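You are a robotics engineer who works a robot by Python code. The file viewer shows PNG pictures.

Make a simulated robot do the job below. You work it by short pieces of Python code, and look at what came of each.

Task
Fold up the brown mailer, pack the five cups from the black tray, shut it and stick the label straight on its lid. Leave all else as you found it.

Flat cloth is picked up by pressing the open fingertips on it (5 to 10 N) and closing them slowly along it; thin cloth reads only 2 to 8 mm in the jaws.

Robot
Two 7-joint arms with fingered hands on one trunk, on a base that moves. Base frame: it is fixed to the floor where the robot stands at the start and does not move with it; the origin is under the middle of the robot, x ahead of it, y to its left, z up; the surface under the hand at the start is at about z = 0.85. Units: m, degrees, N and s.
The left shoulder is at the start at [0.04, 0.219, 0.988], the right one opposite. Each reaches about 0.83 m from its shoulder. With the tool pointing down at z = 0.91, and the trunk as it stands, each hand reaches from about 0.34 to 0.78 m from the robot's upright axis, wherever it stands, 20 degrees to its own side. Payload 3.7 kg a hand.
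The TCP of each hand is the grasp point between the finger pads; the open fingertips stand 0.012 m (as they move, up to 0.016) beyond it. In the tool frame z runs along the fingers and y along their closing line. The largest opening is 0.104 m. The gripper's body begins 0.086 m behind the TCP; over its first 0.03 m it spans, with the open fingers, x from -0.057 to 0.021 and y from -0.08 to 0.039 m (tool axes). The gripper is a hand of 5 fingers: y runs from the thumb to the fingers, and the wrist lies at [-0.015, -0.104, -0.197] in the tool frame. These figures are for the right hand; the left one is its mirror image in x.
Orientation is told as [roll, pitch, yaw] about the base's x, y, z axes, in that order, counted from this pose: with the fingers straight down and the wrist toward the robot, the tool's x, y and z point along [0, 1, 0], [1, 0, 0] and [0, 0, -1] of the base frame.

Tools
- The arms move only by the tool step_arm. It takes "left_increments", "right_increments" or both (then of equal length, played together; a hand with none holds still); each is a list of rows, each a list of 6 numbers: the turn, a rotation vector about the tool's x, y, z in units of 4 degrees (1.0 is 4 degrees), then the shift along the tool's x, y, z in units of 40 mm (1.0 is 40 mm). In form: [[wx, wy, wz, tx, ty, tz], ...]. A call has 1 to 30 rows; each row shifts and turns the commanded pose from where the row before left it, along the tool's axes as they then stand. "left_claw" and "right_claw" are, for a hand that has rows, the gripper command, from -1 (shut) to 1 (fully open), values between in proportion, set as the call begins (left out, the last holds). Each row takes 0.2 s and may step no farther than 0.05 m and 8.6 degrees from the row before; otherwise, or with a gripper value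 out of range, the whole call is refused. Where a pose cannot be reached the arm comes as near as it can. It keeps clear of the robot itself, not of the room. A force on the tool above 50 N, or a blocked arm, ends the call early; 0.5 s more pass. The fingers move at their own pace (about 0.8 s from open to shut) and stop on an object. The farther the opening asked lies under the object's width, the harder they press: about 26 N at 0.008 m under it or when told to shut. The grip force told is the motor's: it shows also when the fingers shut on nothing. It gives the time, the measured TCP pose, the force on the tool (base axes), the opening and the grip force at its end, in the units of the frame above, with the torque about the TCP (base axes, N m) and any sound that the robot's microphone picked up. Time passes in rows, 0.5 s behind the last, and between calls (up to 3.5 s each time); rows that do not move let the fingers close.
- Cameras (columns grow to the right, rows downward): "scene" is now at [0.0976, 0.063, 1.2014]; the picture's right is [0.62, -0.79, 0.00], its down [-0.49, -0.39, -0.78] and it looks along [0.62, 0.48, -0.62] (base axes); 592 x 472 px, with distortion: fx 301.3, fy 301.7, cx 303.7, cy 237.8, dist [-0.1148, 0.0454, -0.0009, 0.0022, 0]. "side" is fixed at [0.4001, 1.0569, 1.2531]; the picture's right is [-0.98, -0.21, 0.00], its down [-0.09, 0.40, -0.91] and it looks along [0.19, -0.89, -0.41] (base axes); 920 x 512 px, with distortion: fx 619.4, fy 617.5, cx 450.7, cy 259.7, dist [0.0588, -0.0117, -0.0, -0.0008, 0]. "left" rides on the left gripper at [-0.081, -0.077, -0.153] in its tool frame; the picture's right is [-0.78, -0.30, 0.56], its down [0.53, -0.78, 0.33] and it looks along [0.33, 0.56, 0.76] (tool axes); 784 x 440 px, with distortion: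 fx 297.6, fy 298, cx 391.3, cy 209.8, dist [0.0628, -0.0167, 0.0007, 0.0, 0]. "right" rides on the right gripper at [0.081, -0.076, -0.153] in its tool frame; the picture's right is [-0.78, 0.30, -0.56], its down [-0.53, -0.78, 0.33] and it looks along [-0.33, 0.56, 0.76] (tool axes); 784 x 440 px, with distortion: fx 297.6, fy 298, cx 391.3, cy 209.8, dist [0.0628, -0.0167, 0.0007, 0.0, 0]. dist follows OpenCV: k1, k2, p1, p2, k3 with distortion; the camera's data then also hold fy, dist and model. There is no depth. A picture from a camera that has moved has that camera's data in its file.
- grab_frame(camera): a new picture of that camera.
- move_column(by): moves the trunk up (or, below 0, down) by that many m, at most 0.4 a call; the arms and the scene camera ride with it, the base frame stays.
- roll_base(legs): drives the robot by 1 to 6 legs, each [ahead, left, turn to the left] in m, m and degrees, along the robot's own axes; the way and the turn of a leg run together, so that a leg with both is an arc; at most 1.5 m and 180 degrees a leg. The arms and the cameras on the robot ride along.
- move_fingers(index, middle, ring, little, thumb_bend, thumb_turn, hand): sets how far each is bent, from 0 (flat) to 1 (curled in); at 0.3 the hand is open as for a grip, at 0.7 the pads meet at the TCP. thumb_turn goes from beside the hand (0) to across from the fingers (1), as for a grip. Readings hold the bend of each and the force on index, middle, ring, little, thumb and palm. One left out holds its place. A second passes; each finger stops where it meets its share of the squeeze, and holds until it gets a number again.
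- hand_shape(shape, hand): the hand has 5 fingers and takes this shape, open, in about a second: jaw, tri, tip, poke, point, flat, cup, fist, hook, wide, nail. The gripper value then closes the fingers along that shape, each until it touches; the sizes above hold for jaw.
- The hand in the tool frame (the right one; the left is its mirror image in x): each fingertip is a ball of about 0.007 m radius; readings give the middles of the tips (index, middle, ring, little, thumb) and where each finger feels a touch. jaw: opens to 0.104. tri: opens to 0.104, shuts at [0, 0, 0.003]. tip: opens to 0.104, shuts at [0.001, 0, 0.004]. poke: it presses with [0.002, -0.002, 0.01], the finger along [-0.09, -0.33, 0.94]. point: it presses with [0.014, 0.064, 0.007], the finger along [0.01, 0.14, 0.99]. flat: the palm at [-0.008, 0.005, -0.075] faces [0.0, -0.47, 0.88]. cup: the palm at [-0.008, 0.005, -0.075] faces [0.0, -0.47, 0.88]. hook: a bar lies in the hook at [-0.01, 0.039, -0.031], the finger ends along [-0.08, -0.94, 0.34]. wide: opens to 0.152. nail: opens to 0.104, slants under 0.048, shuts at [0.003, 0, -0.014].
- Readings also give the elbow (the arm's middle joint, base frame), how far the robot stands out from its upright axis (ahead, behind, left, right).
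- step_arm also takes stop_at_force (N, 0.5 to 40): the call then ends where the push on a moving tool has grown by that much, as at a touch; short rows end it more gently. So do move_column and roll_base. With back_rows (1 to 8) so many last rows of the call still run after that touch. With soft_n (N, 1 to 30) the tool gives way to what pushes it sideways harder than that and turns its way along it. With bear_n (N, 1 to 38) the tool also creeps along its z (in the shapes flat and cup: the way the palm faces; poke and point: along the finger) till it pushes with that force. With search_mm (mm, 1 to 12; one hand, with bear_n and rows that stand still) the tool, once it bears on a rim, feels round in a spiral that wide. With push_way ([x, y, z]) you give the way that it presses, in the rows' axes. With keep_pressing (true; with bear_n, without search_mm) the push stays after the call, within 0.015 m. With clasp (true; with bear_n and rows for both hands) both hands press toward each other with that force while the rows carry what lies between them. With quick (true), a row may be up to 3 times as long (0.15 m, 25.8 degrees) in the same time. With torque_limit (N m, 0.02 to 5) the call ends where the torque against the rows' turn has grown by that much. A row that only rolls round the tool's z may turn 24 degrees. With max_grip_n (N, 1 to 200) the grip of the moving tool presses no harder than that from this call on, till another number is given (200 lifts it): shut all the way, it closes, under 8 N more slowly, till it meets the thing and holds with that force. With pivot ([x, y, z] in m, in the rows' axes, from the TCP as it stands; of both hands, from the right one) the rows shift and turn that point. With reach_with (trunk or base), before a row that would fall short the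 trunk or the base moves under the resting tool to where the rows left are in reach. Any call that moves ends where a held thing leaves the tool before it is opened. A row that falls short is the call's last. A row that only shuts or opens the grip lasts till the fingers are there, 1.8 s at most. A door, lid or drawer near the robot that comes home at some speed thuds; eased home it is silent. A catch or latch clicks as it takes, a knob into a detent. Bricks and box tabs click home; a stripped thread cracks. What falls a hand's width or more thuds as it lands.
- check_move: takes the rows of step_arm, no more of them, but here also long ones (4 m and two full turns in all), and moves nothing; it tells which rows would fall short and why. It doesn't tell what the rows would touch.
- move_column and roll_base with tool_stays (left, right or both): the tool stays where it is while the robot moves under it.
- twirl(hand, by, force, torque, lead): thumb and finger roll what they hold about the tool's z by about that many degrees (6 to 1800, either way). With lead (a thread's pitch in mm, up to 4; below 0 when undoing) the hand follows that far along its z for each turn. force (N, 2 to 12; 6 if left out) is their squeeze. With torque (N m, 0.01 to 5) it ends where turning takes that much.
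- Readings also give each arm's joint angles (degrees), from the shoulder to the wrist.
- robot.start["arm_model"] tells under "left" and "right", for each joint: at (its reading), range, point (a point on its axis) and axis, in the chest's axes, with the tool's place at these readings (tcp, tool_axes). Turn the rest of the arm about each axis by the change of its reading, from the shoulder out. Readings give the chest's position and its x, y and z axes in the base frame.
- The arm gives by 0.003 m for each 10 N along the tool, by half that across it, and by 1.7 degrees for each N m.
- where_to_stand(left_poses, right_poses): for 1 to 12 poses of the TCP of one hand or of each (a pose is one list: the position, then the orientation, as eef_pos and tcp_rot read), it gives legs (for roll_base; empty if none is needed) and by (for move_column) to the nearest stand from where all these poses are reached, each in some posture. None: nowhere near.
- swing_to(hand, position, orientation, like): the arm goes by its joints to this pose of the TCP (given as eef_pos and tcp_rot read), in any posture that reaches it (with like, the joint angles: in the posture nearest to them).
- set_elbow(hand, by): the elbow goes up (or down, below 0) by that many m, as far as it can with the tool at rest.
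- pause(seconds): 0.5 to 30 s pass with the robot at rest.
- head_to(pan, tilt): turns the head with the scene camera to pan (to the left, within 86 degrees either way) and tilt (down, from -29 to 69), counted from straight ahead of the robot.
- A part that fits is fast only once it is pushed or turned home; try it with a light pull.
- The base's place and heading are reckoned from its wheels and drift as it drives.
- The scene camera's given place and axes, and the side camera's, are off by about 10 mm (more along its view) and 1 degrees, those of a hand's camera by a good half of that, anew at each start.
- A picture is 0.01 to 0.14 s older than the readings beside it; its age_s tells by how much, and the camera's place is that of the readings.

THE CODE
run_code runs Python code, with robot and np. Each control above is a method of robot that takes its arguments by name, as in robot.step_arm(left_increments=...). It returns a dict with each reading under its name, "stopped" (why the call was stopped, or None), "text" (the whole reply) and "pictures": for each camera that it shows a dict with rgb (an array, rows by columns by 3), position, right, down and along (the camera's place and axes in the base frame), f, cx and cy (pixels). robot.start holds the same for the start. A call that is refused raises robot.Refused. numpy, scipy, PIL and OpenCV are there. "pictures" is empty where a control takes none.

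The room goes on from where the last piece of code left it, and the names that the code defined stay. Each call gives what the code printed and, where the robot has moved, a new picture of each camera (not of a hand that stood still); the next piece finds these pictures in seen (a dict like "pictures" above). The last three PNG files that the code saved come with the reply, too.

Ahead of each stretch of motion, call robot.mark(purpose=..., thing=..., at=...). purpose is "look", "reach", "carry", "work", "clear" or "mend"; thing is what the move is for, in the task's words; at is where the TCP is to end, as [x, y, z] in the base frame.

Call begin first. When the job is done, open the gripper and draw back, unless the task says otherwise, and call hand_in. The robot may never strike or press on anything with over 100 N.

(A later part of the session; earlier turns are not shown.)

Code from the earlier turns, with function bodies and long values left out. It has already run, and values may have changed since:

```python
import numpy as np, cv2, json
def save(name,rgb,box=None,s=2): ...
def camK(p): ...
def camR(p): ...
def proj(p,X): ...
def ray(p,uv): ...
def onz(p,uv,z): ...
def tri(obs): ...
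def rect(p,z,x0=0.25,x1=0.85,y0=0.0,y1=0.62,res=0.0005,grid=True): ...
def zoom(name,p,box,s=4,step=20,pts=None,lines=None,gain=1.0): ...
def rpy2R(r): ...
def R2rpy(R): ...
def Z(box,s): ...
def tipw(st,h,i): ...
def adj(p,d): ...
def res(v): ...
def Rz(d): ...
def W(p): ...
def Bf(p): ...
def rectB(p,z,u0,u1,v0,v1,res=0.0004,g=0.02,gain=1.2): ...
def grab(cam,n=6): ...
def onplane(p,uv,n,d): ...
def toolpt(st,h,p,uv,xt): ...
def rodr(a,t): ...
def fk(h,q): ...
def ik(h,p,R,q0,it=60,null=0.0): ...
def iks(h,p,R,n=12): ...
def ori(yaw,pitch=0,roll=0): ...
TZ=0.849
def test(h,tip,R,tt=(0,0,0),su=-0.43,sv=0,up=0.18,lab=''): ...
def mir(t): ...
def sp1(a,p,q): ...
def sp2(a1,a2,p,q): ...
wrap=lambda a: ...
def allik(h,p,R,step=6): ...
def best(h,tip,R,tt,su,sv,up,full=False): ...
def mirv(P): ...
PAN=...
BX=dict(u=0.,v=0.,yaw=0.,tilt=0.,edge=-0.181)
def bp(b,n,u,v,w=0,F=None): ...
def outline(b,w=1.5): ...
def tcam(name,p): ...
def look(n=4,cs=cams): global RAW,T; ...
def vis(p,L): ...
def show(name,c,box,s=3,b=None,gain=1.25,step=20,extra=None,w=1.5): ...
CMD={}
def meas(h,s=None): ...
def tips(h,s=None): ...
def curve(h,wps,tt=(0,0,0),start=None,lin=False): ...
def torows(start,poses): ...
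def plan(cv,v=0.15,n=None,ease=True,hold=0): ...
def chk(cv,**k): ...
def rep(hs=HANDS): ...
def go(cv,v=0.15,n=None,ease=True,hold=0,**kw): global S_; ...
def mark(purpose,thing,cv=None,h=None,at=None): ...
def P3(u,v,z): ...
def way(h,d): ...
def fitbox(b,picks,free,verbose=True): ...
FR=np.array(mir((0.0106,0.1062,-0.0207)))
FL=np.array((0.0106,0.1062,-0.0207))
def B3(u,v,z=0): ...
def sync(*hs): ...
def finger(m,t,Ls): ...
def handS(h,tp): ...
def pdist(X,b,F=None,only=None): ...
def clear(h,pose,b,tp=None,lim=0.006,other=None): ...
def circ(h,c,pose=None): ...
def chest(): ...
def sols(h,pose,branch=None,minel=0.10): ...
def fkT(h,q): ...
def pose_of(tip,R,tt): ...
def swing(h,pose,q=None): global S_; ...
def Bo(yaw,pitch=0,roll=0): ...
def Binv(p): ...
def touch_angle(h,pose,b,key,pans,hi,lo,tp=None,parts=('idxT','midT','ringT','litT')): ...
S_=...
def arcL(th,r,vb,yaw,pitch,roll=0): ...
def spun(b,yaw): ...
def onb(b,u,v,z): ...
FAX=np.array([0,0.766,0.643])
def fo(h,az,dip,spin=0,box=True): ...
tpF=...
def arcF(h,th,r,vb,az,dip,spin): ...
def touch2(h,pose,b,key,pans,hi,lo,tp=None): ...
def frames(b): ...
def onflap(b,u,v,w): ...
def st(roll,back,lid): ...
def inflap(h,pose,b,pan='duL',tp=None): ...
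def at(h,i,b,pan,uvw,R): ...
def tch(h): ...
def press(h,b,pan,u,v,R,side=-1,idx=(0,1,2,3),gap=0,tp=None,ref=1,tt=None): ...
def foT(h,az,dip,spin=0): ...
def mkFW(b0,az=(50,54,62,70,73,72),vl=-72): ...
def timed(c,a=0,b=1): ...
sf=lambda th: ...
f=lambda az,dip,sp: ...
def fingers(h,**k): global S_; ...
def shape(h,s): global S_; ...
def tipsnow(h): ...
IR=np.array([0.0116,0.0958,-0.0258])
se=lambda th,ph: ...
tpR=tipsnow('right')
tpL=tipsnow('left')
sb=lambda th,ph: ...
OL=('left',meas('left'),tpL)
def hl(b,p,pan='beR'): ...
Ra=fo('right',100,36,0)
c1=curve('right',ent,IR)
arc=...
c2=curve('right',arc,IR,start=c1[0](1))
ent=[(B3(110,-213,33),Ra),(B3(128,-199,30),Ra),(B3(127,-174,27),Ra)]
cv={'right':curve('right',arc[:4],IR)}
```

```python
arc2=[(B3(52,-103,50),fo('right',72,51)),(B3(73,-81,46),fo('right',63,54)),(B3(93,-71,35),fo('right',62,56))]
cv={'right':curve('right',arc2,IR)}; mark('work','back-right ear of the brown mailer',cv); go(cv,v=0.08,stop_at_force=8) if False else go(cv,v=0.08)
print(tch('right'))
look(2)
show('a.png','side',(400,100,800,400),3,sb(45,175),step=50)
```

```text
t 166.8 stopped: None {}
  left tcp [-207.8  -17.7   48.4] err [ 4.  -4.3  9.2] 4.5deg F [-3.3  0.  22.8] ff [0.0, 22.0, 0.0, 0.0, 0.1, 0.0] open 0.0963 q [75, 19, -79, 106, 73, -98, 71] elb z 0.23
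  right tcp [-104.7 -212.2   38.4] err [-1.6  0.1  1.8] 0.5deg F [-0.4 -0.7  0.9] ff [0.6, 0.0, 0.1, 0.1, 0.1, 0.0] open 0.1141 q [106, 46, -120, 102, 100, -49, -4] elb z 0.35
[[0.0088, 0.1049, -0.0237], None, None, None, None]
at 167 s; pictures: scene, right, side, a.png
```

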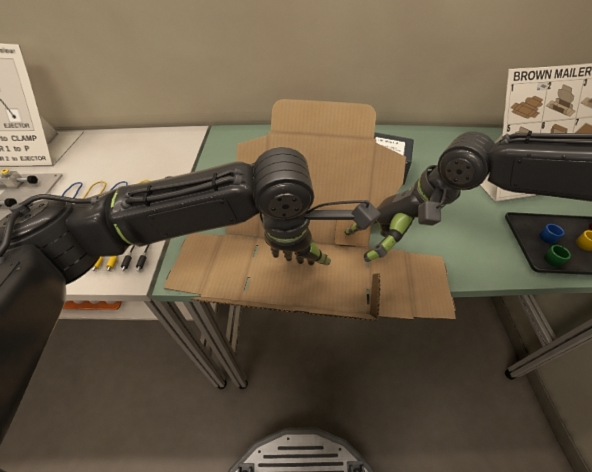

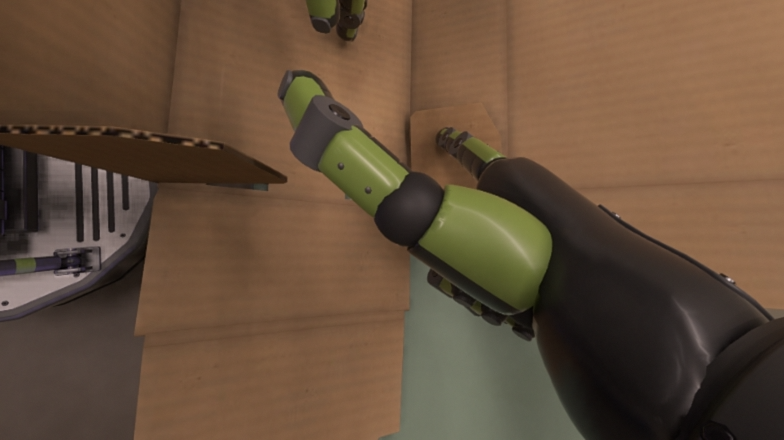

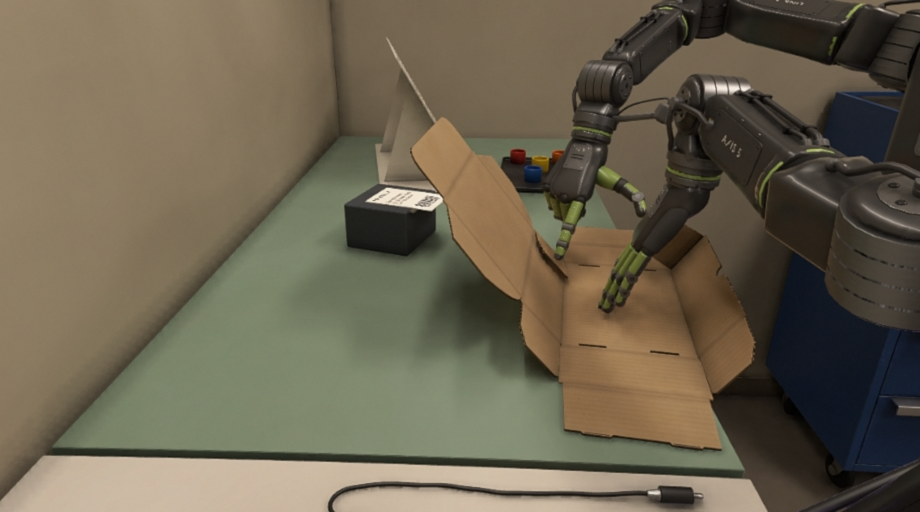

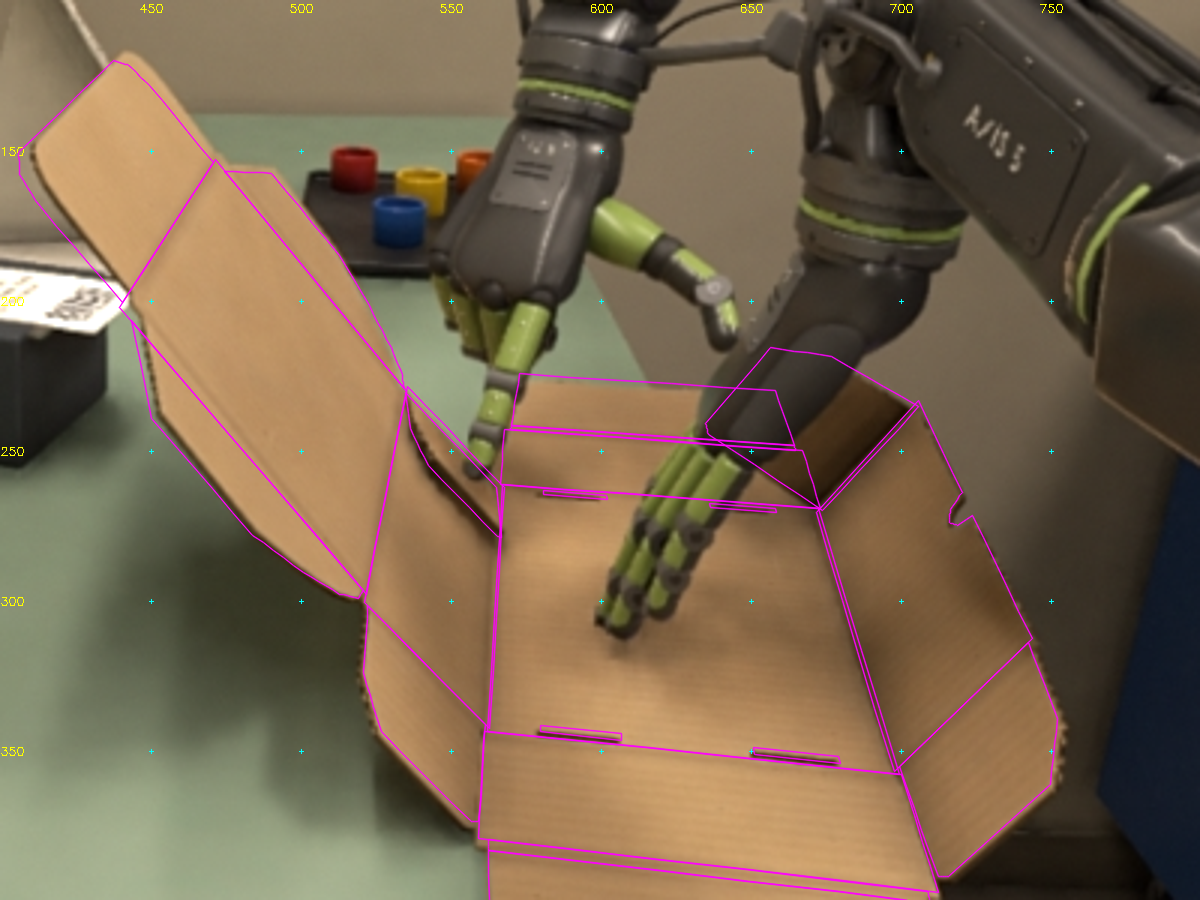

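```python
print(PAN['inR'],PAN['outR'],PAN['topR'])
BX.update(back=47,beR=87)
PIV=tips('left')[1].copy(); PIV[2]=0; print('pivot',np.round(Binv(PIV+[0,0,TZ])))
Rp=fo('right',70,55)
ret=[(B3(72,-84,50),fo('right',63,54)),(B3(52,-108,56),fo('right',68,53)),(B3(42,-137,56),fo('right',70,53)),(B3(0,-185,48),Rp),(B3(-70,-228,28),Rp),(B3(-98,-238,10),Rp),(B3(-96,-240,-10),Rp)]
c1=curve('right',ret,IR)
for t in np.linspace(0,1,15):
    ps=c1[0](t); s=sols('right',ps,False); print(round(t,2),np.round(Binv(ps[0]+ps[1]@IR)),clear('right',ps,BX,tpR,other=OL),round(s[0][0]) if s else None)
chk({'right':c1},v=0.15)
B2=spun(BX,3.0); print(B2['u'],B2['v'])
psh=[(onb(spun(BX,y),-80,-240,-10),Rz((y-BX['yaw'])*0.5)@Rp) for y in np.linspace(BX['yaw'],3.0,4)]
for (p,R),y in zip(psh,np.linspace(BX['yaw'],3.0,4)):
    ps=pose_of(p,R,IR); s=sols('right',ps,False); print(np.round((p-[0,0,TZ])*1e3),clear('right',ps,spun(BX,y),tpR,lim=0.025,other=OL),round(s[0][0]) if s else None)
print('left flap front corner',onb(B2,-75,272,0),onb(B2,-75,195,0),onb(B2,75,276,0))
```

```text
('topR', (0, -201.5), (-1, 0), [(-74.3, -201.5), (74.3, -201.5), (71.3, -272.6), (-71.3, -272.6)]) ('base', (0, -120.7), (-1, 0), [(-78, -120.7), (78, -120.7), (78, -194.7), (-78, -194.7)]) ('outR', (0, -194.7), (-1, 0), [(-74.5, -194.7), (74.5, -194.7), (74.3, -201.5), (-74.3, -201.5)])
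pivot [28. 19.  0.]
0.0 [ 93. -71.  35.] {'idxT/back': 3, 'idx/beR': 2, 'palm/beR': 4, 'mid/beR': -5} 43
0.07 [ 77. -80.  47.] {'idx/beR': 4} 39
0.14 [ 63. -93.  54.] {'idx/beR': 5} 36
0.21 [  51. -110.   56.] {'idx/beR': -3, 'idxT/beR': -1} 35
0.29 [  45. -131.   56.] {'idx/beR': 2, 'idxT/beR': 0} 34
0.36 [  35. -149.   55.] {} 33
0.43 [  21. -165.   53.] {} 30
0.5 [   6. -180.   49.] {} 27
0.57 [ -10. -193.   46.] {} 25
0.64 [ -27. -205.   42.] {} 22
0.71 [ -45. -216.   37.] {} 19
0.79 [ -63. -225.   31.] {} 16
0.86 [ -83. -232.   23.] {} 13
0.93 [ -98. -238.   11.] {} 12
1.0 [ -96. -240.  -10.] {} 13
rows 10 every row is in reach
right fingertips at the last pose, as now bent (base frame): [[0.24, 0.038, 0.837], [0.228, -0.061, 0.889], [0.242, -0.068, 0.894], [0.258, -0.072, 0.899], [0.138, -0.007, 0.9]]
-0.13349698935743678 -0.047513893097767025
[-249. -269.  -10.] {'idx/inR': 0, 'idxT/inR': 0} 16
[-233. -277.  -10.] {'idx/inR': 0, 'idxT/inR': 0} 21
[-217. -285.  -10.] {'idx/inR': 0, 'idxT/inR': 0} 26
[-201. -291.  -10.] {'idx/inR': 0, 'idxT/inR': 0, 'idx/table': 15, 'idxT/table': 14, 'mid/table': 23, 'ring/table': 16, 'lit/table': 21} 31
left flap front corner [-0.22262958  0.22018814  0.849     ] [-0.21859972  0.14329367  0.849     ] [-0.0730445   0.23203306  0.849     ]
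at 167 s; pictures: scene, side
```

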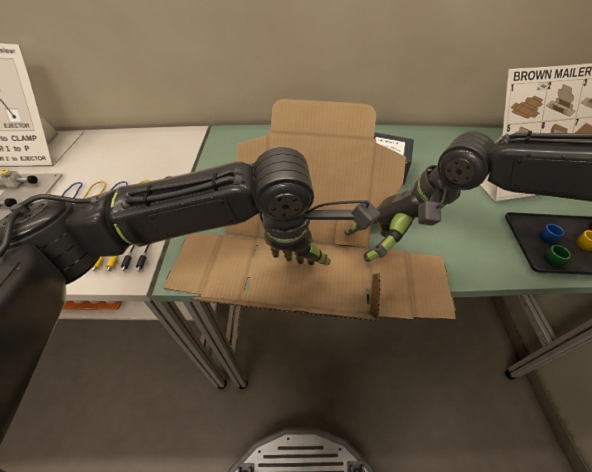

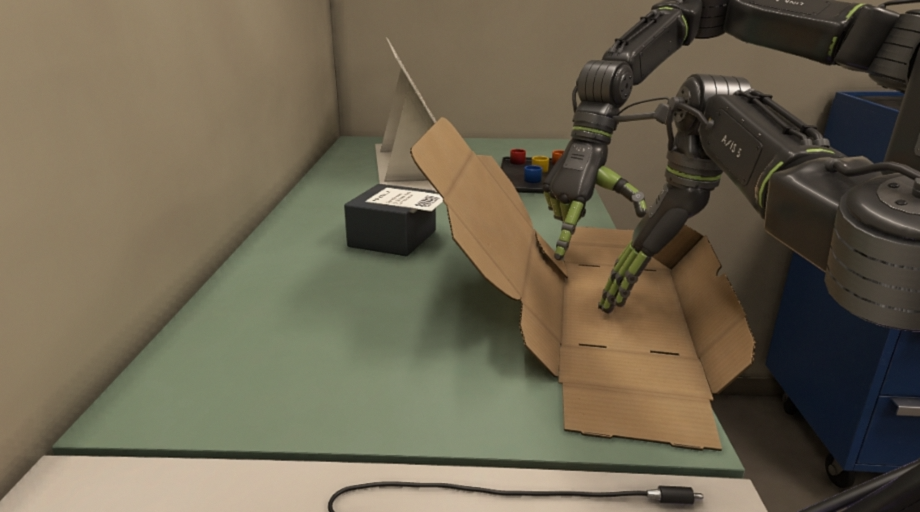

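```python
Rp=fo('right',78,54)
ret=[(B3(72,-84,48),fo('right',63,54)),(B3(50,-108,52),fo('right',69,52)),(B3(38,-138,52),fo('right',74,52)),(B3(0,-185,48),Rp),(B3(-70,-228,30),Rp),(B3(-96,-238,10),Rp),(B3(-92,-240,-10),Rp)]
cv={'right':curve('right',ret,IR),'left':timed(curve('left',[(CMD['left'][0]+[0,0,0.0135],None)]),0.45,1)}
mark('reach','right side flap of the brown mailer',cv,'right'); go(cv,v=0.14)
print(np.round(Binv(tips('left')[1])),np.round(Binv(tips('right')[0])))
look(2)
show('a.png','scene',(140,80,500,350),3,BX,step=50)
```

```text
t 170.3 stopped: None {}
  left tcp [-208.8  -14.    53. ] err [ 3.  -0.6  0.3] 1.4deg F [0.3 0.7 6.9] ff [0.1, 6.7, 0.1, 0.1, 0.1, 0.0] open 0.0963 q [76, 19, -78, 104, 76, -100, 70] elb z 0.23
  right tcp [-283.5 -365.1  -11.1] err [-0.1 -0.5  0.8] 0.1deg F [ 0.3 -0.5 -0.3] ff [0.0, 0.0, 0.1, 0.1, 0.0, 0.0] open 0.1142 q [104, 94, -123, 126, 93, -57, -42] elb z 0.28
[22. 24.  8.] [ -93. -239.  -10.]
at 170 s; pictures: scene, right, left, side, a.png
```

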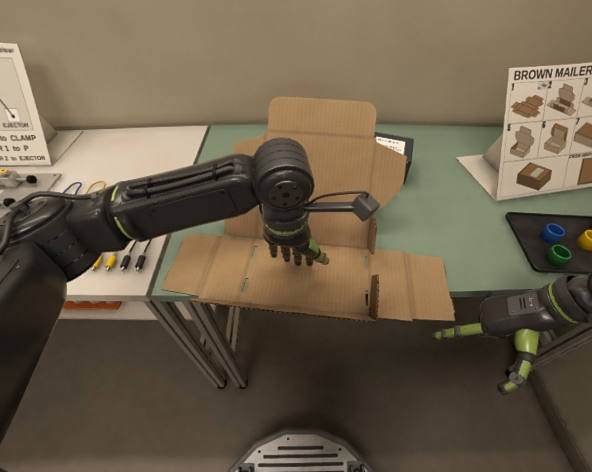

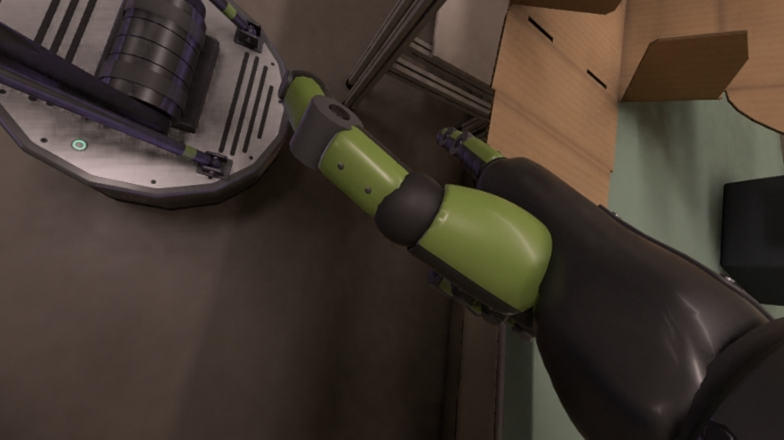

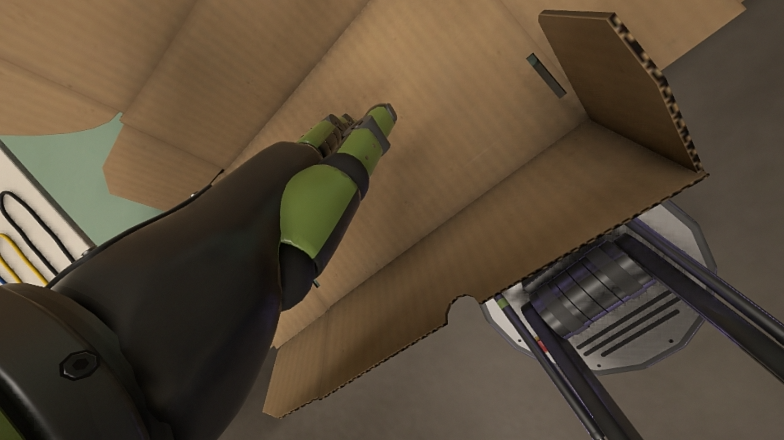

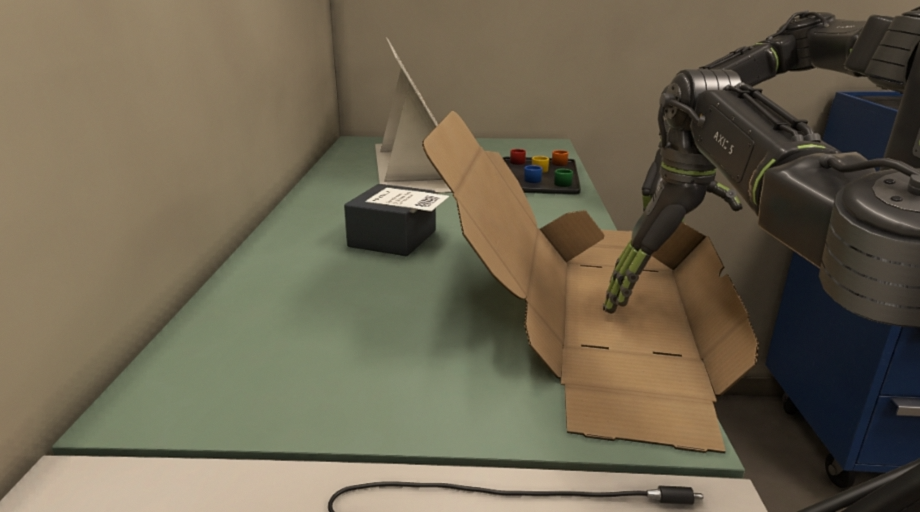

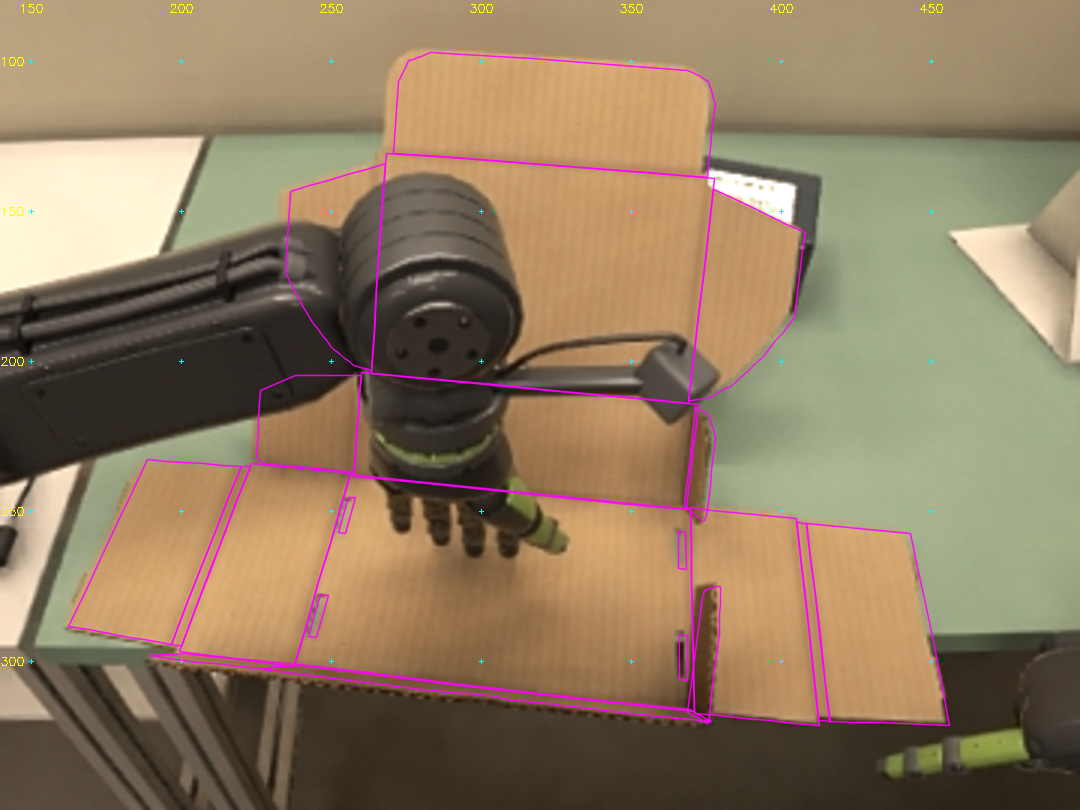

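```python
BX['u']-=0.0015; BX['v']+=0.001; BX.update(back=50,beR=88,feR=88)
PIV=tips('left')[1].copy(); PIV[2]=0
psh=[(onb(spun(BX,y),-80.5,-240,-10),Rz((y-BX['yaw'])*0.2)@Rp) for y in np.linspace(BX['yaw'],3.5,4)]
cv={'right':curve('right',psh,IR),'left':timed(curve('left',[(CMD['left'][0]+[0,0,0.0025],None)]),0,0.2)}
mark('work','brown mailer blank',cv,'right'); go(cv,v=0.05)
print(np.round(Binv(tips('left')[1])),np.round(Binv(tips('right')[0])))
B2=spun(BX,3.0)
look(3)
show('a.png','scene',(140,80,500,350),3,B2,step=50)
show('b.png','side',(400,100,800,480),2.5,B2,step=50)
```

```text
t 172.2 stopped: None {}
  left tcp [-209.9  -13.7   54.8] err [ 1.9 -0.3 -0.4] 0.7deg F [1.6 0.4 3.4] ff [0.1, 3.1, 0.1, 0.0, 0.0, 0.1] open 0.0963 q [76, 19, -78, 104, 77, -100, 70] elb z 0.23
  right tcp [-219.4 -387.9  -12.9] err [-0.9  0.5 -1. ] 0.3deg F [-0.3 -0.4 -0.1] ff [0.5, 0.0, 0.0, 0.0, 0.0, 0.0] open 0.1134 q [102, 83, -121, 111, 103, -56, -52] elb z 0.30
[23. 22.  9.] [ -30. -255.  -14.]
at 172 s; pictures: scene, right, side, a.png, b.png
```

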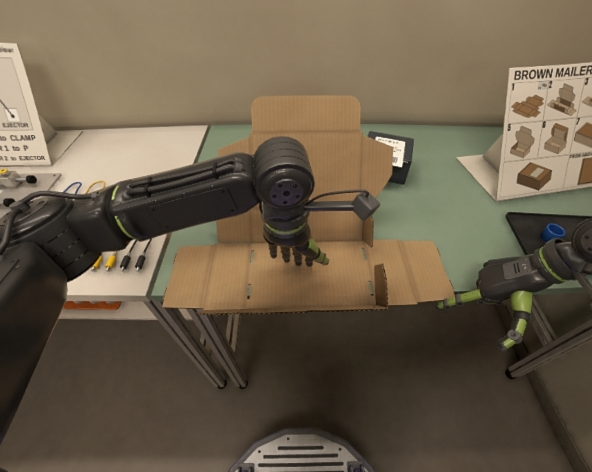

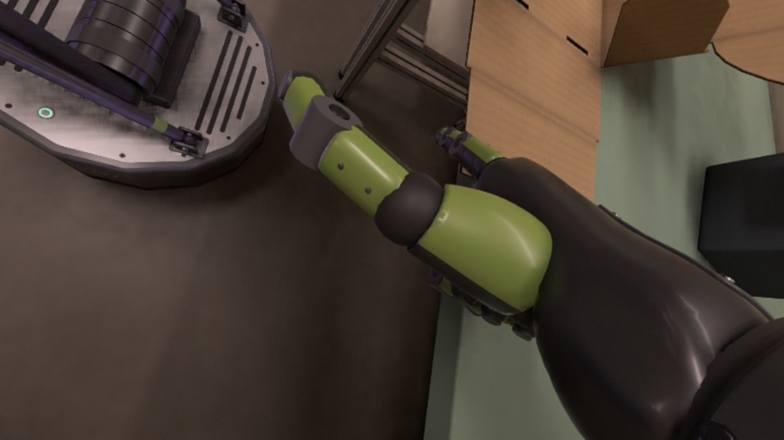

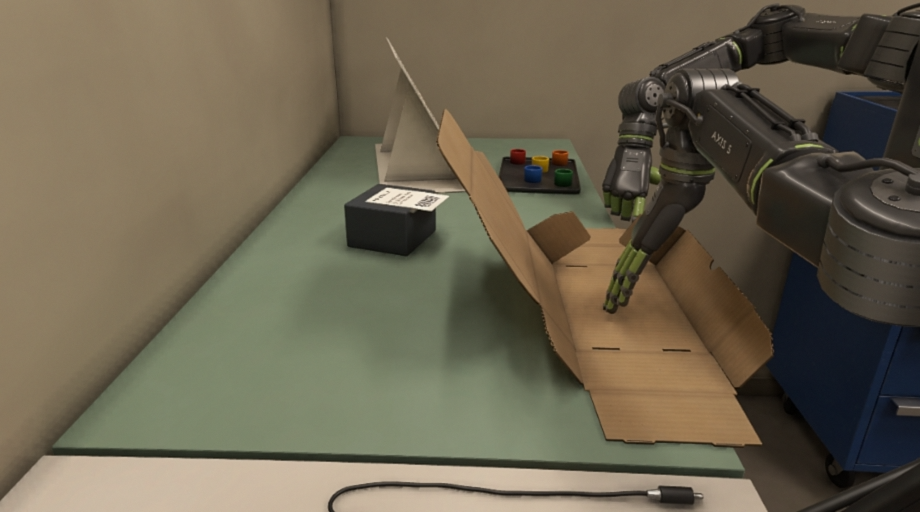

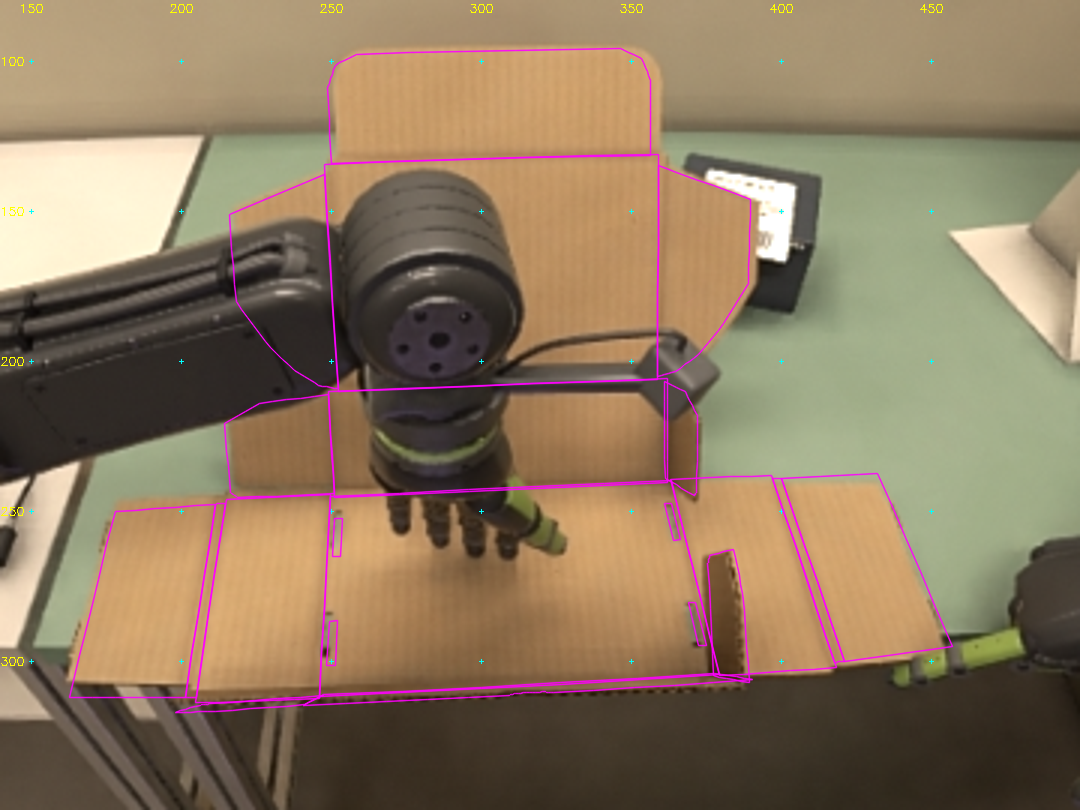

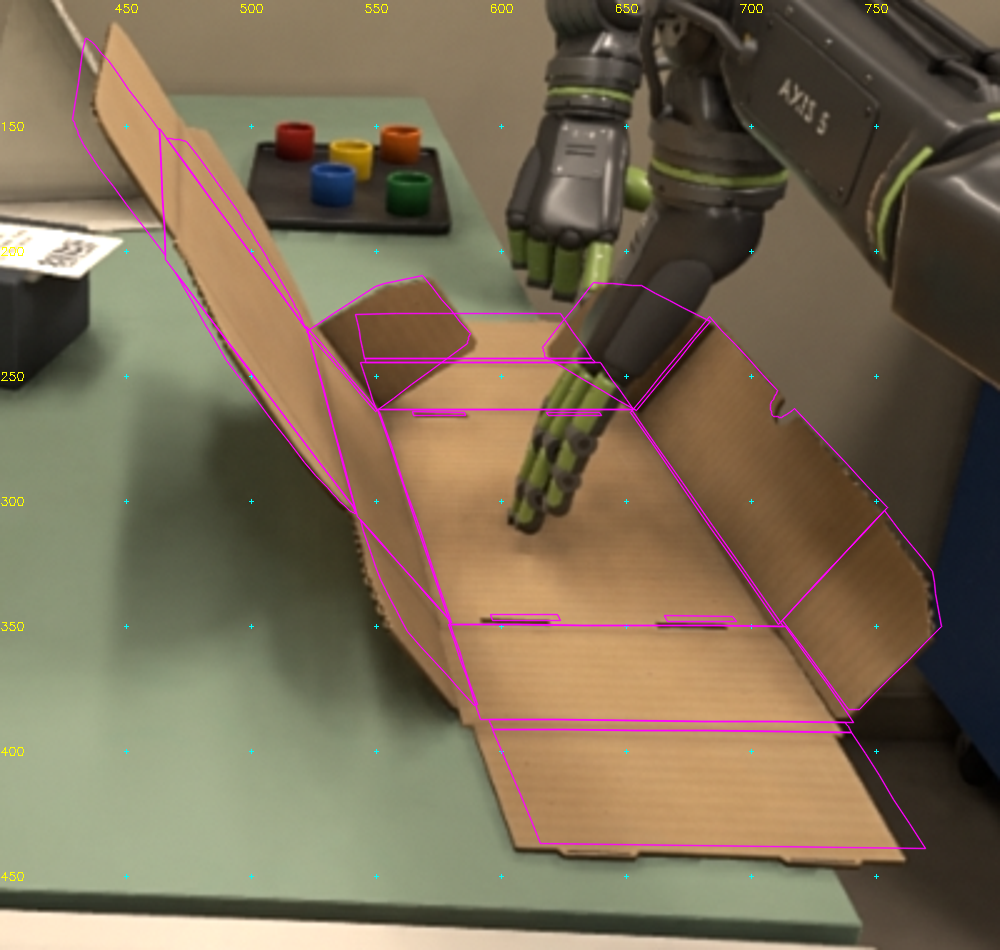

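```python
za=Z((140,80),3); zb=Z((400,100),2.5)
pk=[('side','inL',71.3,272.6,1.5,zb(515,849)),('side','inL',-71.3,272.6,1.5,zb(905,856)),('side','base',56.5,114.6,1.5,zb(481,620)),('side','base',-56.5,114.6,1.5,zb(727,626)),
('scene','inL',-71.3,272.6,1.5,za(68,681)),('scene','inL',71.3,272.6,1.5,za(113,500)),('scene','inR',71.3,-272.6,1.5,za(884,478))]
B2['inR']=0
fitbox(B2,pk,['u','v','yaw'])
print(onb(B2,-72,272,0))
show('a.png','scene',(140,80,500,350),3,B2,step=50)
show('b.png','right',(300,0,784,300),2,B2,step=50)
```

```text
{'u': -0.1315, 'v': -0.0418, 'yaw': 1.5816} [ 0.3 -1.2  0.   0.7 -0.3 -0.2 -0.8 -0.7 -1.3  0.5  0.6  0.2 -3.   1. ]
[-0.21099819  0.22811796  0.849     ]
at 172 s; pictures: a.png, b.png
```

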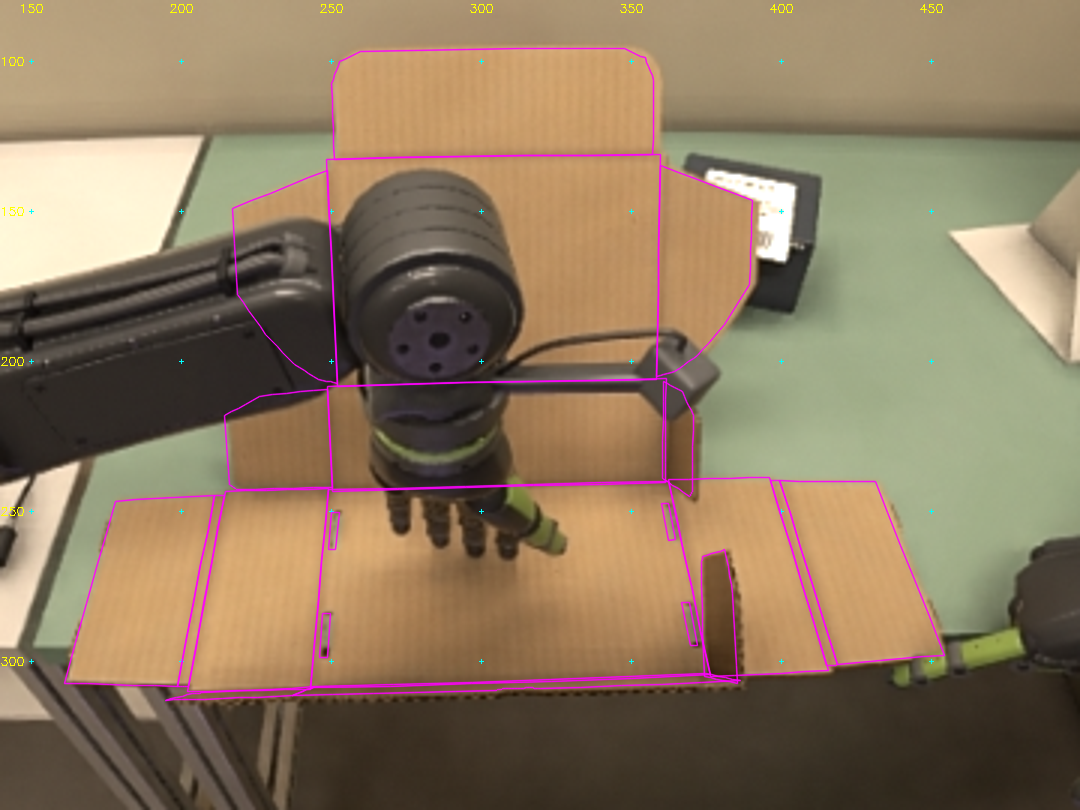

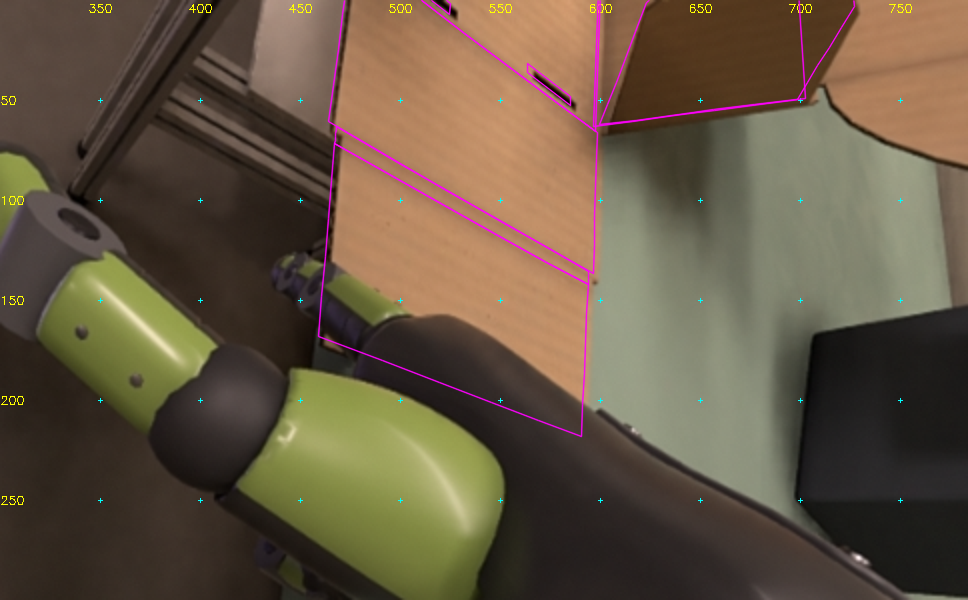

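```python
BX.update(B2); BX.update(inR=2)
print(S_['right_bend'],S_['left_bend']); print(tpF['right'],FR,FL,FAX)
IL=IR*np.array([-1,1,1]); tpLs=tpR*np.array([-1,1,1])
# right floor hold candidates
for az,dip,uv in [(75,58,(15,-30)),(80,60,(15,-25)),(70,62,(15,-25)),(90,58,(15,-25))]:
    ps=pose_of(B3(*uv,9),fo('right',az,dip),FR); s=sols('right',ps,False)
    print((az,dip),clear('right',ps,BX,tpF['right'],lim=0.02),round(s[0][0]) if s else None,np.round(s[0][1]) if s else None, np.round(Binv(ps[0]+tpF['right']@ps[1].T)[:,2]))
HR=('right',pose_of(B3(15,-25,9),fo('right',80,60),FR),tpF['right'])
sf=lambda th,ph:dict(BX,front=th,feL=ph)
for th,ph in [(59,-2),(76,28),(77,58),(75,90),(70,120),(62,150),(58,178)]:
    b=sf(th,ph); p=bp(b,'feL',-77-35,118+48,-9); print((th,ph),np.round(Binv(p)))
    for az,dip,sp in [(-60,20,0),(-70,30,0),(-80,38,0),(-90,42,0),(-100,50,0),(-110,55,0),(-120,60,0)]:
        ps=pose_of(p,fo('left',az,dip,sp),IL); s=sols('left',ps,False)
        print('    ',(az,dip,sp),clear('left',ps,b,tpLs,other=HR),round(s[0][0]) if s else None,np.round(s[0][1]).astype(int).tolist() if s else None)
```

```text
[0.0, 0.95, 0.95, 0.95, 0.38, 0.02] [0.01, 0.0, 0.0, 0.0, 0.32, 0.0]
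[[ 0.0127  0.0963 -0.0232]
 [-0.0106  0.1062 -0.0207]
 [-0.0329  0.0967 -0.0239]
 [-0.0547  0.0748 -0.038 ]
 [ 0.0405  0.0575 -0.047 ]] [-0.0106  0.1062 -0.0207] [ 0.0106  0.1062 -0.0207] [0.    0.766 0.643]
(75, 58) {'idxT/base': 4, 'mid/base': 17, 'midT/base': -1, 'ringT/base': 5, 'thb/feR': 6, 'lit/beR': 17, 'palm/beR': 15, 'idxT/table': 7, 'mid/table': 20, 'midT/table': 2, 'ringT/table': 7} 36 [  96.   45. -108.  108.   95.  -57.  -16.] [14.  9. 15. 35. 49.]
(80, 60) {'idxT/base': 4, 'mid/base': 17, 'midT/base': -1, 'ringT/base': 5, 'thb/feR': 14, 'palm/beR': 19, 'idxT/table': 7, 'mid/table': 20, 'midT/table': 2, 'ringT/table': 8} 40 [  92.   43. -102.  104.   95.  -64.  -22.] [15.  9. 15. 36. 50.]
(70, 62) {'idxT/base': 5, 'mid/base': 17, 'midT/base': -1, 'ringT/base': 5, 'idxT/table': 8, 'mid/table': 20, 'midT/table': 2, 'ringT/table': 8} 35 [  97.   42. -108.  109.   92.  -61.   -5.] [15.  9. 16. 37. 52.]
(90, 58) {'idxT/base': 4, 'mid/base': 17, 'midT/base': -1, 'ringT/base': 5, 'thb/feR': 14, 'palm/beR': 13, 'idxT/table': 7, 'mid/table': 20, 'midT/table': 2, 'ringT/table': 7} 46 [ 87.  42. -96.  98.  98. -67. -38.] [14.  9. 15. 35. 49.]
(59, -2) [-104.  166.   26.]
     (-60, 20, 0) {'idx/feL': -2, 'idxT/feL': -2} 16 [83, 90, -126, 128, 147, -10, -93]
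     (-70, 30, 0) {'idx/feL': -7, 'idxT/feL': -5} 18 [95, 86, -126, 126, 114, -27, -58]
     (-80, 38, 0) {'idx/feL': -8, 'idxT/feL': -8} 22 [96, 80, -120, 122, 112, -41, -56]
     (-90, 42, 0) {'idx/feL': -9, 'idxT/feL': -9} 27 [94, 74, -114, 117, 114, -50, -62]
     (-100, 50, 0) {'idx/feL': -9, 'idxT/feL': -9} 30 [99, 66, -114, 114, 111, -59, -62]
     (-110, 55, 0) {'idx/feL': -9, 'idxT/feL': -9} 33 [96, 60, -108, 111, 109, -66, -65]
     (-120, 60, 0) {'idx/feL': -9, 'idxT/feL': -9} 35 [98, 55, -108, 109, 107, -71, -70]
(76, 28) [-71. 165.  39.]
     (-60, 20, 0) {'idxT/feL': 0} 19 [88, 86, -126, 125, 141, -12, -82]
     (-70, 30, 0) {'idx/feL': 4, 'idxT/feL': 0} 23 [93, 82, -120, 121, 118, -30, -58]
     (-80, 38, 0) {'idx/feL': 1, 'idxT/feL': 0} 28 [94, 76, -114, 116, 116, -44, -56]
     (-90, 42, 0) {'idx/feL': -1, 'idxT/feL': -1} 34 [92, 70, -108, 110, 117, -54, -63]
     (-100, 50, 0) {'idx/feL': -3, 'idxT/feL': -3} 37 [96, 63, -108, 107, 114, -63, -64]
     (-110, 55, 0) {'idx/feL': -6, 'idxT/feL': -3} 41 [93, 57, -102, 103, 110, -71, -68]
     (-120, 60, 0) {'idx/feL': -7, 'idxT/feL': -4} 39 [95, 51, -102, 101, 108, -76, -73]
(77, 58) [-50. 151.  43.]
     (-60, 20, 0) {'idxT/feL': 0} 21 [84, 82, -120, 123, 134, -11, -72]
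     (-70, 30, 0) {'idxT/feL': 0} 25 [94, 77, -120, 119, 119, -29, -55]
     (-80, 38, 0) {'idx/feL': 5, 'idxT/feL': 0} 31 [95, 71, -114, 113, 117, -44, -55]
     (-90, 42, 0) {'idx/feL': 3, 'idxT/feL': 0} 37 [93, 65, -108, 107, 118, -54, -62]
     (-100, 50, 0) {'idx/feL': 1, 'idxT/feL': 0} 42 [92, 59, -102, 102, 113, -65, -63]
     (-110, 55, 0) {'idx/feL': -1, 'idxT/feL': -1} 44 [94, 52, -102, 98, 112, -71, -68]
     (-120, 60, 0) {'idx/feL': -2, 'idxT/feL': -2} 39 [99, 46, -108, 96, 112, -73, -75]
(75, 90) [-40. 127.  48.]
     (-60, 20, 0) {'idxT/feL': 0} 20 [91, 77, -126, 124, 122, -7, -57]
     (-70, 30, 0) {'idxT/feL': 0} 25 [95, 73, -120, 119, 115, -27, -48]
     (-80, 38, 0) {'idxT/feL': 0} 31 [96, 67, -114, 113, 116, -42, -51]
     (-90, 42, 0) {'idx/feL': 6, 'idxT/feL': 0} 38 [93, 61, -108, 106, 118, -52, -59]
     (-100, 50, 0) {'idx/feL': 3, 'idxT/feL': 0} 43 [92, 54, -102, 101, 113, -64, -60]
     (-110, 55, 0) {'idx/feL': 2, 'idxT/feL': 0} 44 [94, 48, -102, 96, 112, -71, -66]
     (-120, 60, 0) {'idx/feL': 0, 'idxT/feL': 0} 39 [96, 43, -102, 93, 110, -76, -72]
(70, 120) [-46. 102.  50.]
     (-60, 20, 0) {'idxT/feL': 0} 17 [90, 73, -126, 127, 64, -5, 2]
     (-70, 30, 0) {'idxT/feL': 0} 22 [95, 70, -120, 122, 106, -24, -36]
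     (-80, 38, 0) {'idxT/feL': 0} 29 [96, 64, -114, 115, 112, -39, -44]
     (-90, 42, 0) {'idxT/feL': 0} 36 [94, 59, -108, 108, 116, -50, -53]
     (-100, 50, 0) {'idx/feL': 6, 'idxT/feL': 0} 41 [93, 52, -102, 103, 112, -63, -55]
     (-110, 55, 0) {'idx/feL': 5, 'idxT/feL': 0} 45 [95, 46, -102, 98, 112, -69, -62]
     (-120, 60, 0) {'idx/feL': 3, 'idxT/feL': 0} 40 [96, 40, -102, 94, 110, -75, -68]
(62, 150) [-65.  81.  47.]
     (-60, 20, 0) {'idx/feL': 5, 'idxT/feL': -1} 13 [93, 70, -132, 131, 0, -8, 67]
     (-70, 30, 0) {'idxT/feL': -1} 17 [98, 68, -126, 127, 93, -20, -22]
     (-80, 38, 0) {'idxT/feL': 0} 24 [100, 62, -120, 120, 107, -34, -36]
     (-90, 42, 0) {'idxT/feL': 0} 31 [98, 57, -114, 113, 114, -45, -48]
     (-100, 50, 0) {'idxT/feL': 0} 36 [97, 50, -108, 108, 112, -58, -51]
     (-110, 55, 0) {'idxT/feL': 0} 41 [94, 45, -102, 103, 110, -67, -57]
     (-120, 60, 0) {'idxT/feL': 0} 42 [96, 39, -102, 99, 109, -73, -63]
(58, 178) [-86.  70.  37.]
     (-60, 20, 0) {'idx/front': -8, 'idxT/front': 1, 'idx/feL': -8, 'idxT/feL': 0} 10 [89, 70, -132, 134, -14, -13, 78]
     (-70, 30, 0) {'idx/front': 4, 'idxT/front': 1, 'idx/feL': 4, 'idxT/feL': 0} 14 [100, 66, -132, 130, 76, -16, -6]
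     (-80, 38, 0) {'idxT/front': 1, 'idxT/feL': 0} 20 [102, 61, -126, 124, 101, -29, -30]
     (-90, 42, 0) {'idxT/front': 1, 'idxT/feL': -1} 26 [101, 56, -120, 118, 111, -40, -44]
     (-100, 50, 0) {'idxT/front': 1, 'idxT/feL': 0} 32 [100, 50, -114, 112, 110, -52, -47]
     (-110, 55, 0) {'idxT/front': 1, 'idxT/feL': 0} 37 [97, 44, -108, 107, 109, -62, -53]
     (-120, 60, 0) {'idxT/front': 1, 'idxT/feL': 0} 40 [95, 39, -102, 104, 106, -71, -59]
at 172 s; pictures: none, as the robot has not moved
```

```python
def scan(cv,b,tp,tt,n=11,lim=0.008):
    hs=list(cv)
    for t in np.linspace(0,1,n):
        o=[]
        for h in hs:
            ps=cv[h][0](t); h2='left' if h=='right' else 'right'; p2=cv[h2][0](t) if h2 in cv else meas(h2)
            bb=b(t) if callable(b) else b
            s=sols(h,ps,False)
            o+=[h[0],np.round(Binv(ps[0]+ps[1]@tt[h])).astype(int).tolist(),clear(h,ps,bb,tp[h],lim=lim,other=(h2,p2,tp[h2])),round(s[0][0]) if s else None]
        print('%.2f'%t,*o)
pR=CMD['right'][0]+CMD['right'][1]@IR
cR=curve('right',[(pR+[-0.012,0,0.008],None),(B3(-75,-235,55),None),(B3(-25,-175,135),fo('right',84,57)),(B3(-10,-110,135),fo('right',85,58))],IR)
cL=curve('left',[(B3(15,25,70),None),(B3(-10,80,125),fo('left',-22,62)),(B3(-85,175,135),fo('left',-65,35))],FL)
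cv={'right':cR,'left':cL}
scan(cv,BX,{'right':tpR,'left':tpF['left']},{'right':IR,'left':FL},lim=0.015)
chk(cv,v=0.2)
```

```text
0.00 r [-75, -247, -10] {'idx/inR': -3, 'idxT/inR': -4, 'idx/table': 14, 'idxT/table': 13, 'ring/table': 12} 33 l [18, 19, 9] {'idxT/base': 7, 'midT/base': -1, 'ringT/base': 7, 'idxT/table': 10, 'midT/table': 2, 'ringT/table': 10} 39
0.10 r [-86, -246, 6] {'idxT/inR': 6} 30 l [17, 21, 45] {} 39
0.20 r [-81, -241, 32] {} 29 l [14, 27, 75] {} 38
0.30 r [-74, -234, 57] {} 30 l [5, 48, 104] {} 28
0.40 r [-65, -226, 80] {} 32 l [-7, 75, 123] {} 18
0.50 r [-52, -213, 104] {} 35 l [-19, 95, 128] {} 10
0.60 r [-39, -198, 123] {} 38 l [-31, 113, 130] {} 5
0.70 r [-28, -181, 134] {} 38 l [-43, 131, 132] {} 2
0.80 r [-21, -162, 135] {} 39 l [-57, 147, 134] {} 2
0.90 r [-15, -138, 135] {} 39 l [-70, 162, 135] {} 4
1.00 r [-10, -110, 135] {} 39 l [-85, 175, 135] {} 7
rows 14 every row is in reach
left fingertips at the last pose, as now bent (base frame): [[0.199, 0.434, 0.987], [0.224, 0.439, 0.982], [0.237, 0.458, 0.986], [0.241, 0.49, 0.996], [0.153, 0.451, 1.005]]
right fingertips at the last pose, as now bent (base frame): [[0.346, 0.17, 0.982], [0.377, 0.078, 1.039], [0.392, 0.078, 1.045], [0.409, 0.081, 1.049], [0.273, 0.09, 1.049]]
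at 172 s; pictures: scene, side
```

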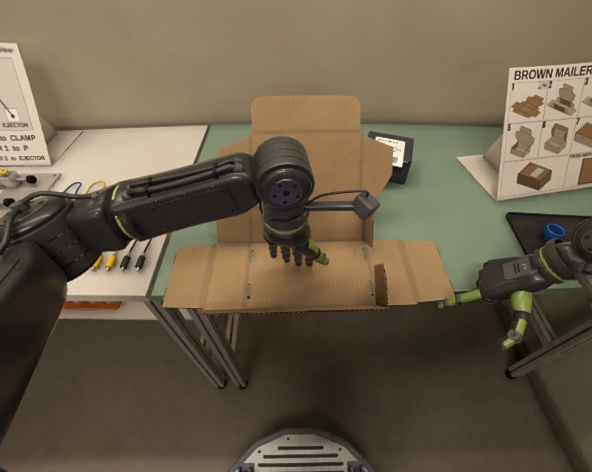

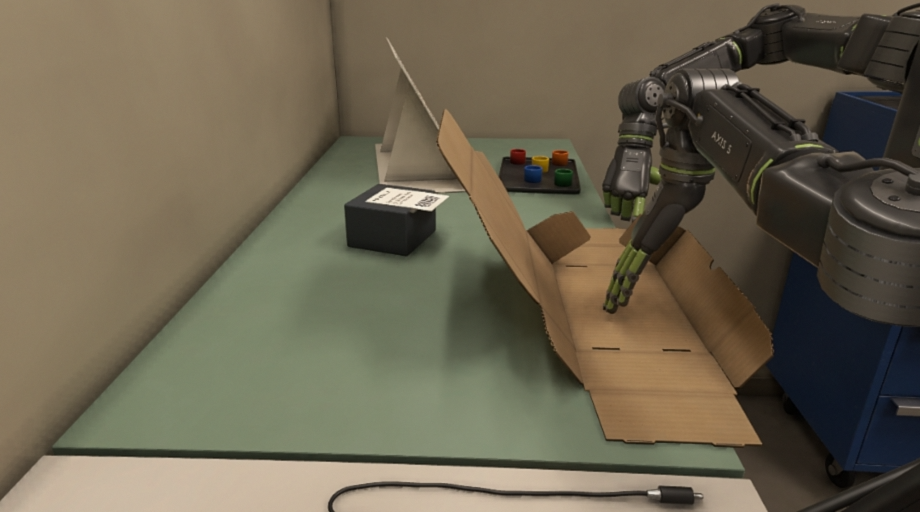

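```python
cR=curve('right',[(pR+[-0.017,0,0.004],None),(B3(-88,-240,35),None),(B3(-28,-178,130),fo('right',84,57)),(B3(-8,-112,135),fo('right',85,58))],IR)
cL=curve('left',[(B3(16,26,50),fo('left',-10,76)),(B3(5,85,100),fo('left',-50,64)),(B3(-62,190,125),fo('left',-78,38))],FL)
cv={'right':cR,'left':cL}
scan(cv,BX,{'right':tpR,'left':tpF['left']},{'right':IR,'left':FL},lim=0.015)
chk(cv,v=0.2)
```

```text
0.00 r [-75, -247, -10] {'idx/inR': -3, 'idxT/inR': -4, 'idx/table': 14, 'idxT/table': 13, 'ring/table': 12} 33 l [18, 19, 9] {'idxT/base': 7, 'midT/base': -1, 'ringT/base': 7, 'idxT/table': 10, 'midT/table': 2, 'ringT/table': 10} 39
0.10 r [-92, -246, -1] {'idxT/inR': 11} 30 l [16, 25, 46] {} 39
0.20 r [-89, -242, 27] {} 28 l [14, 33, 63] {} 35
0.30 r [-84, -235, 51] {} 29 l [13, 44, 76] {} 31
0.40 r [-73, -226, 76] {} 31 l [11, 57, 86] {} 28
0.50 r [-58, -214, 99] {} 34 l [8, 72, 94] {} 25
0.60 r [-43, -199, 117] {} 38 l [4, 89, 102] {} 23
0.70 r [-31, -183, 129] {} 38 l [-5, 109, 109] {} 20
0.80 r [-22, -164, 132] {} 39 l [-21, 133, 115] {} 19
0.90 r [-14, -140, 134] {} 39 l [-40, 160, 121] {} 20
1.00 r [-8, -112, 135] {} 39 l [-62, 190, 125] {} 23
rows 14 every row is in reach
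left fingertips at the last pose, as now bent (base frame): [[0.219, 0.458, 0.977], [0.244, 0.458, 0.972], [0.261, 0.474, 0.977], [0.273, 0.504, 0.988], [0.178, 0.485, 0.998]]
right fingertips at the last pose, as now bent (base frame): [[0.349, 0.169, 0.982], [0.38, 0.076, 1.039], [0.395, 0.076, 1.045], [0.411, 0.079, 1.049], [0.275, 0.089, 1.048]]
at 172 s; pictures: scene, side
```

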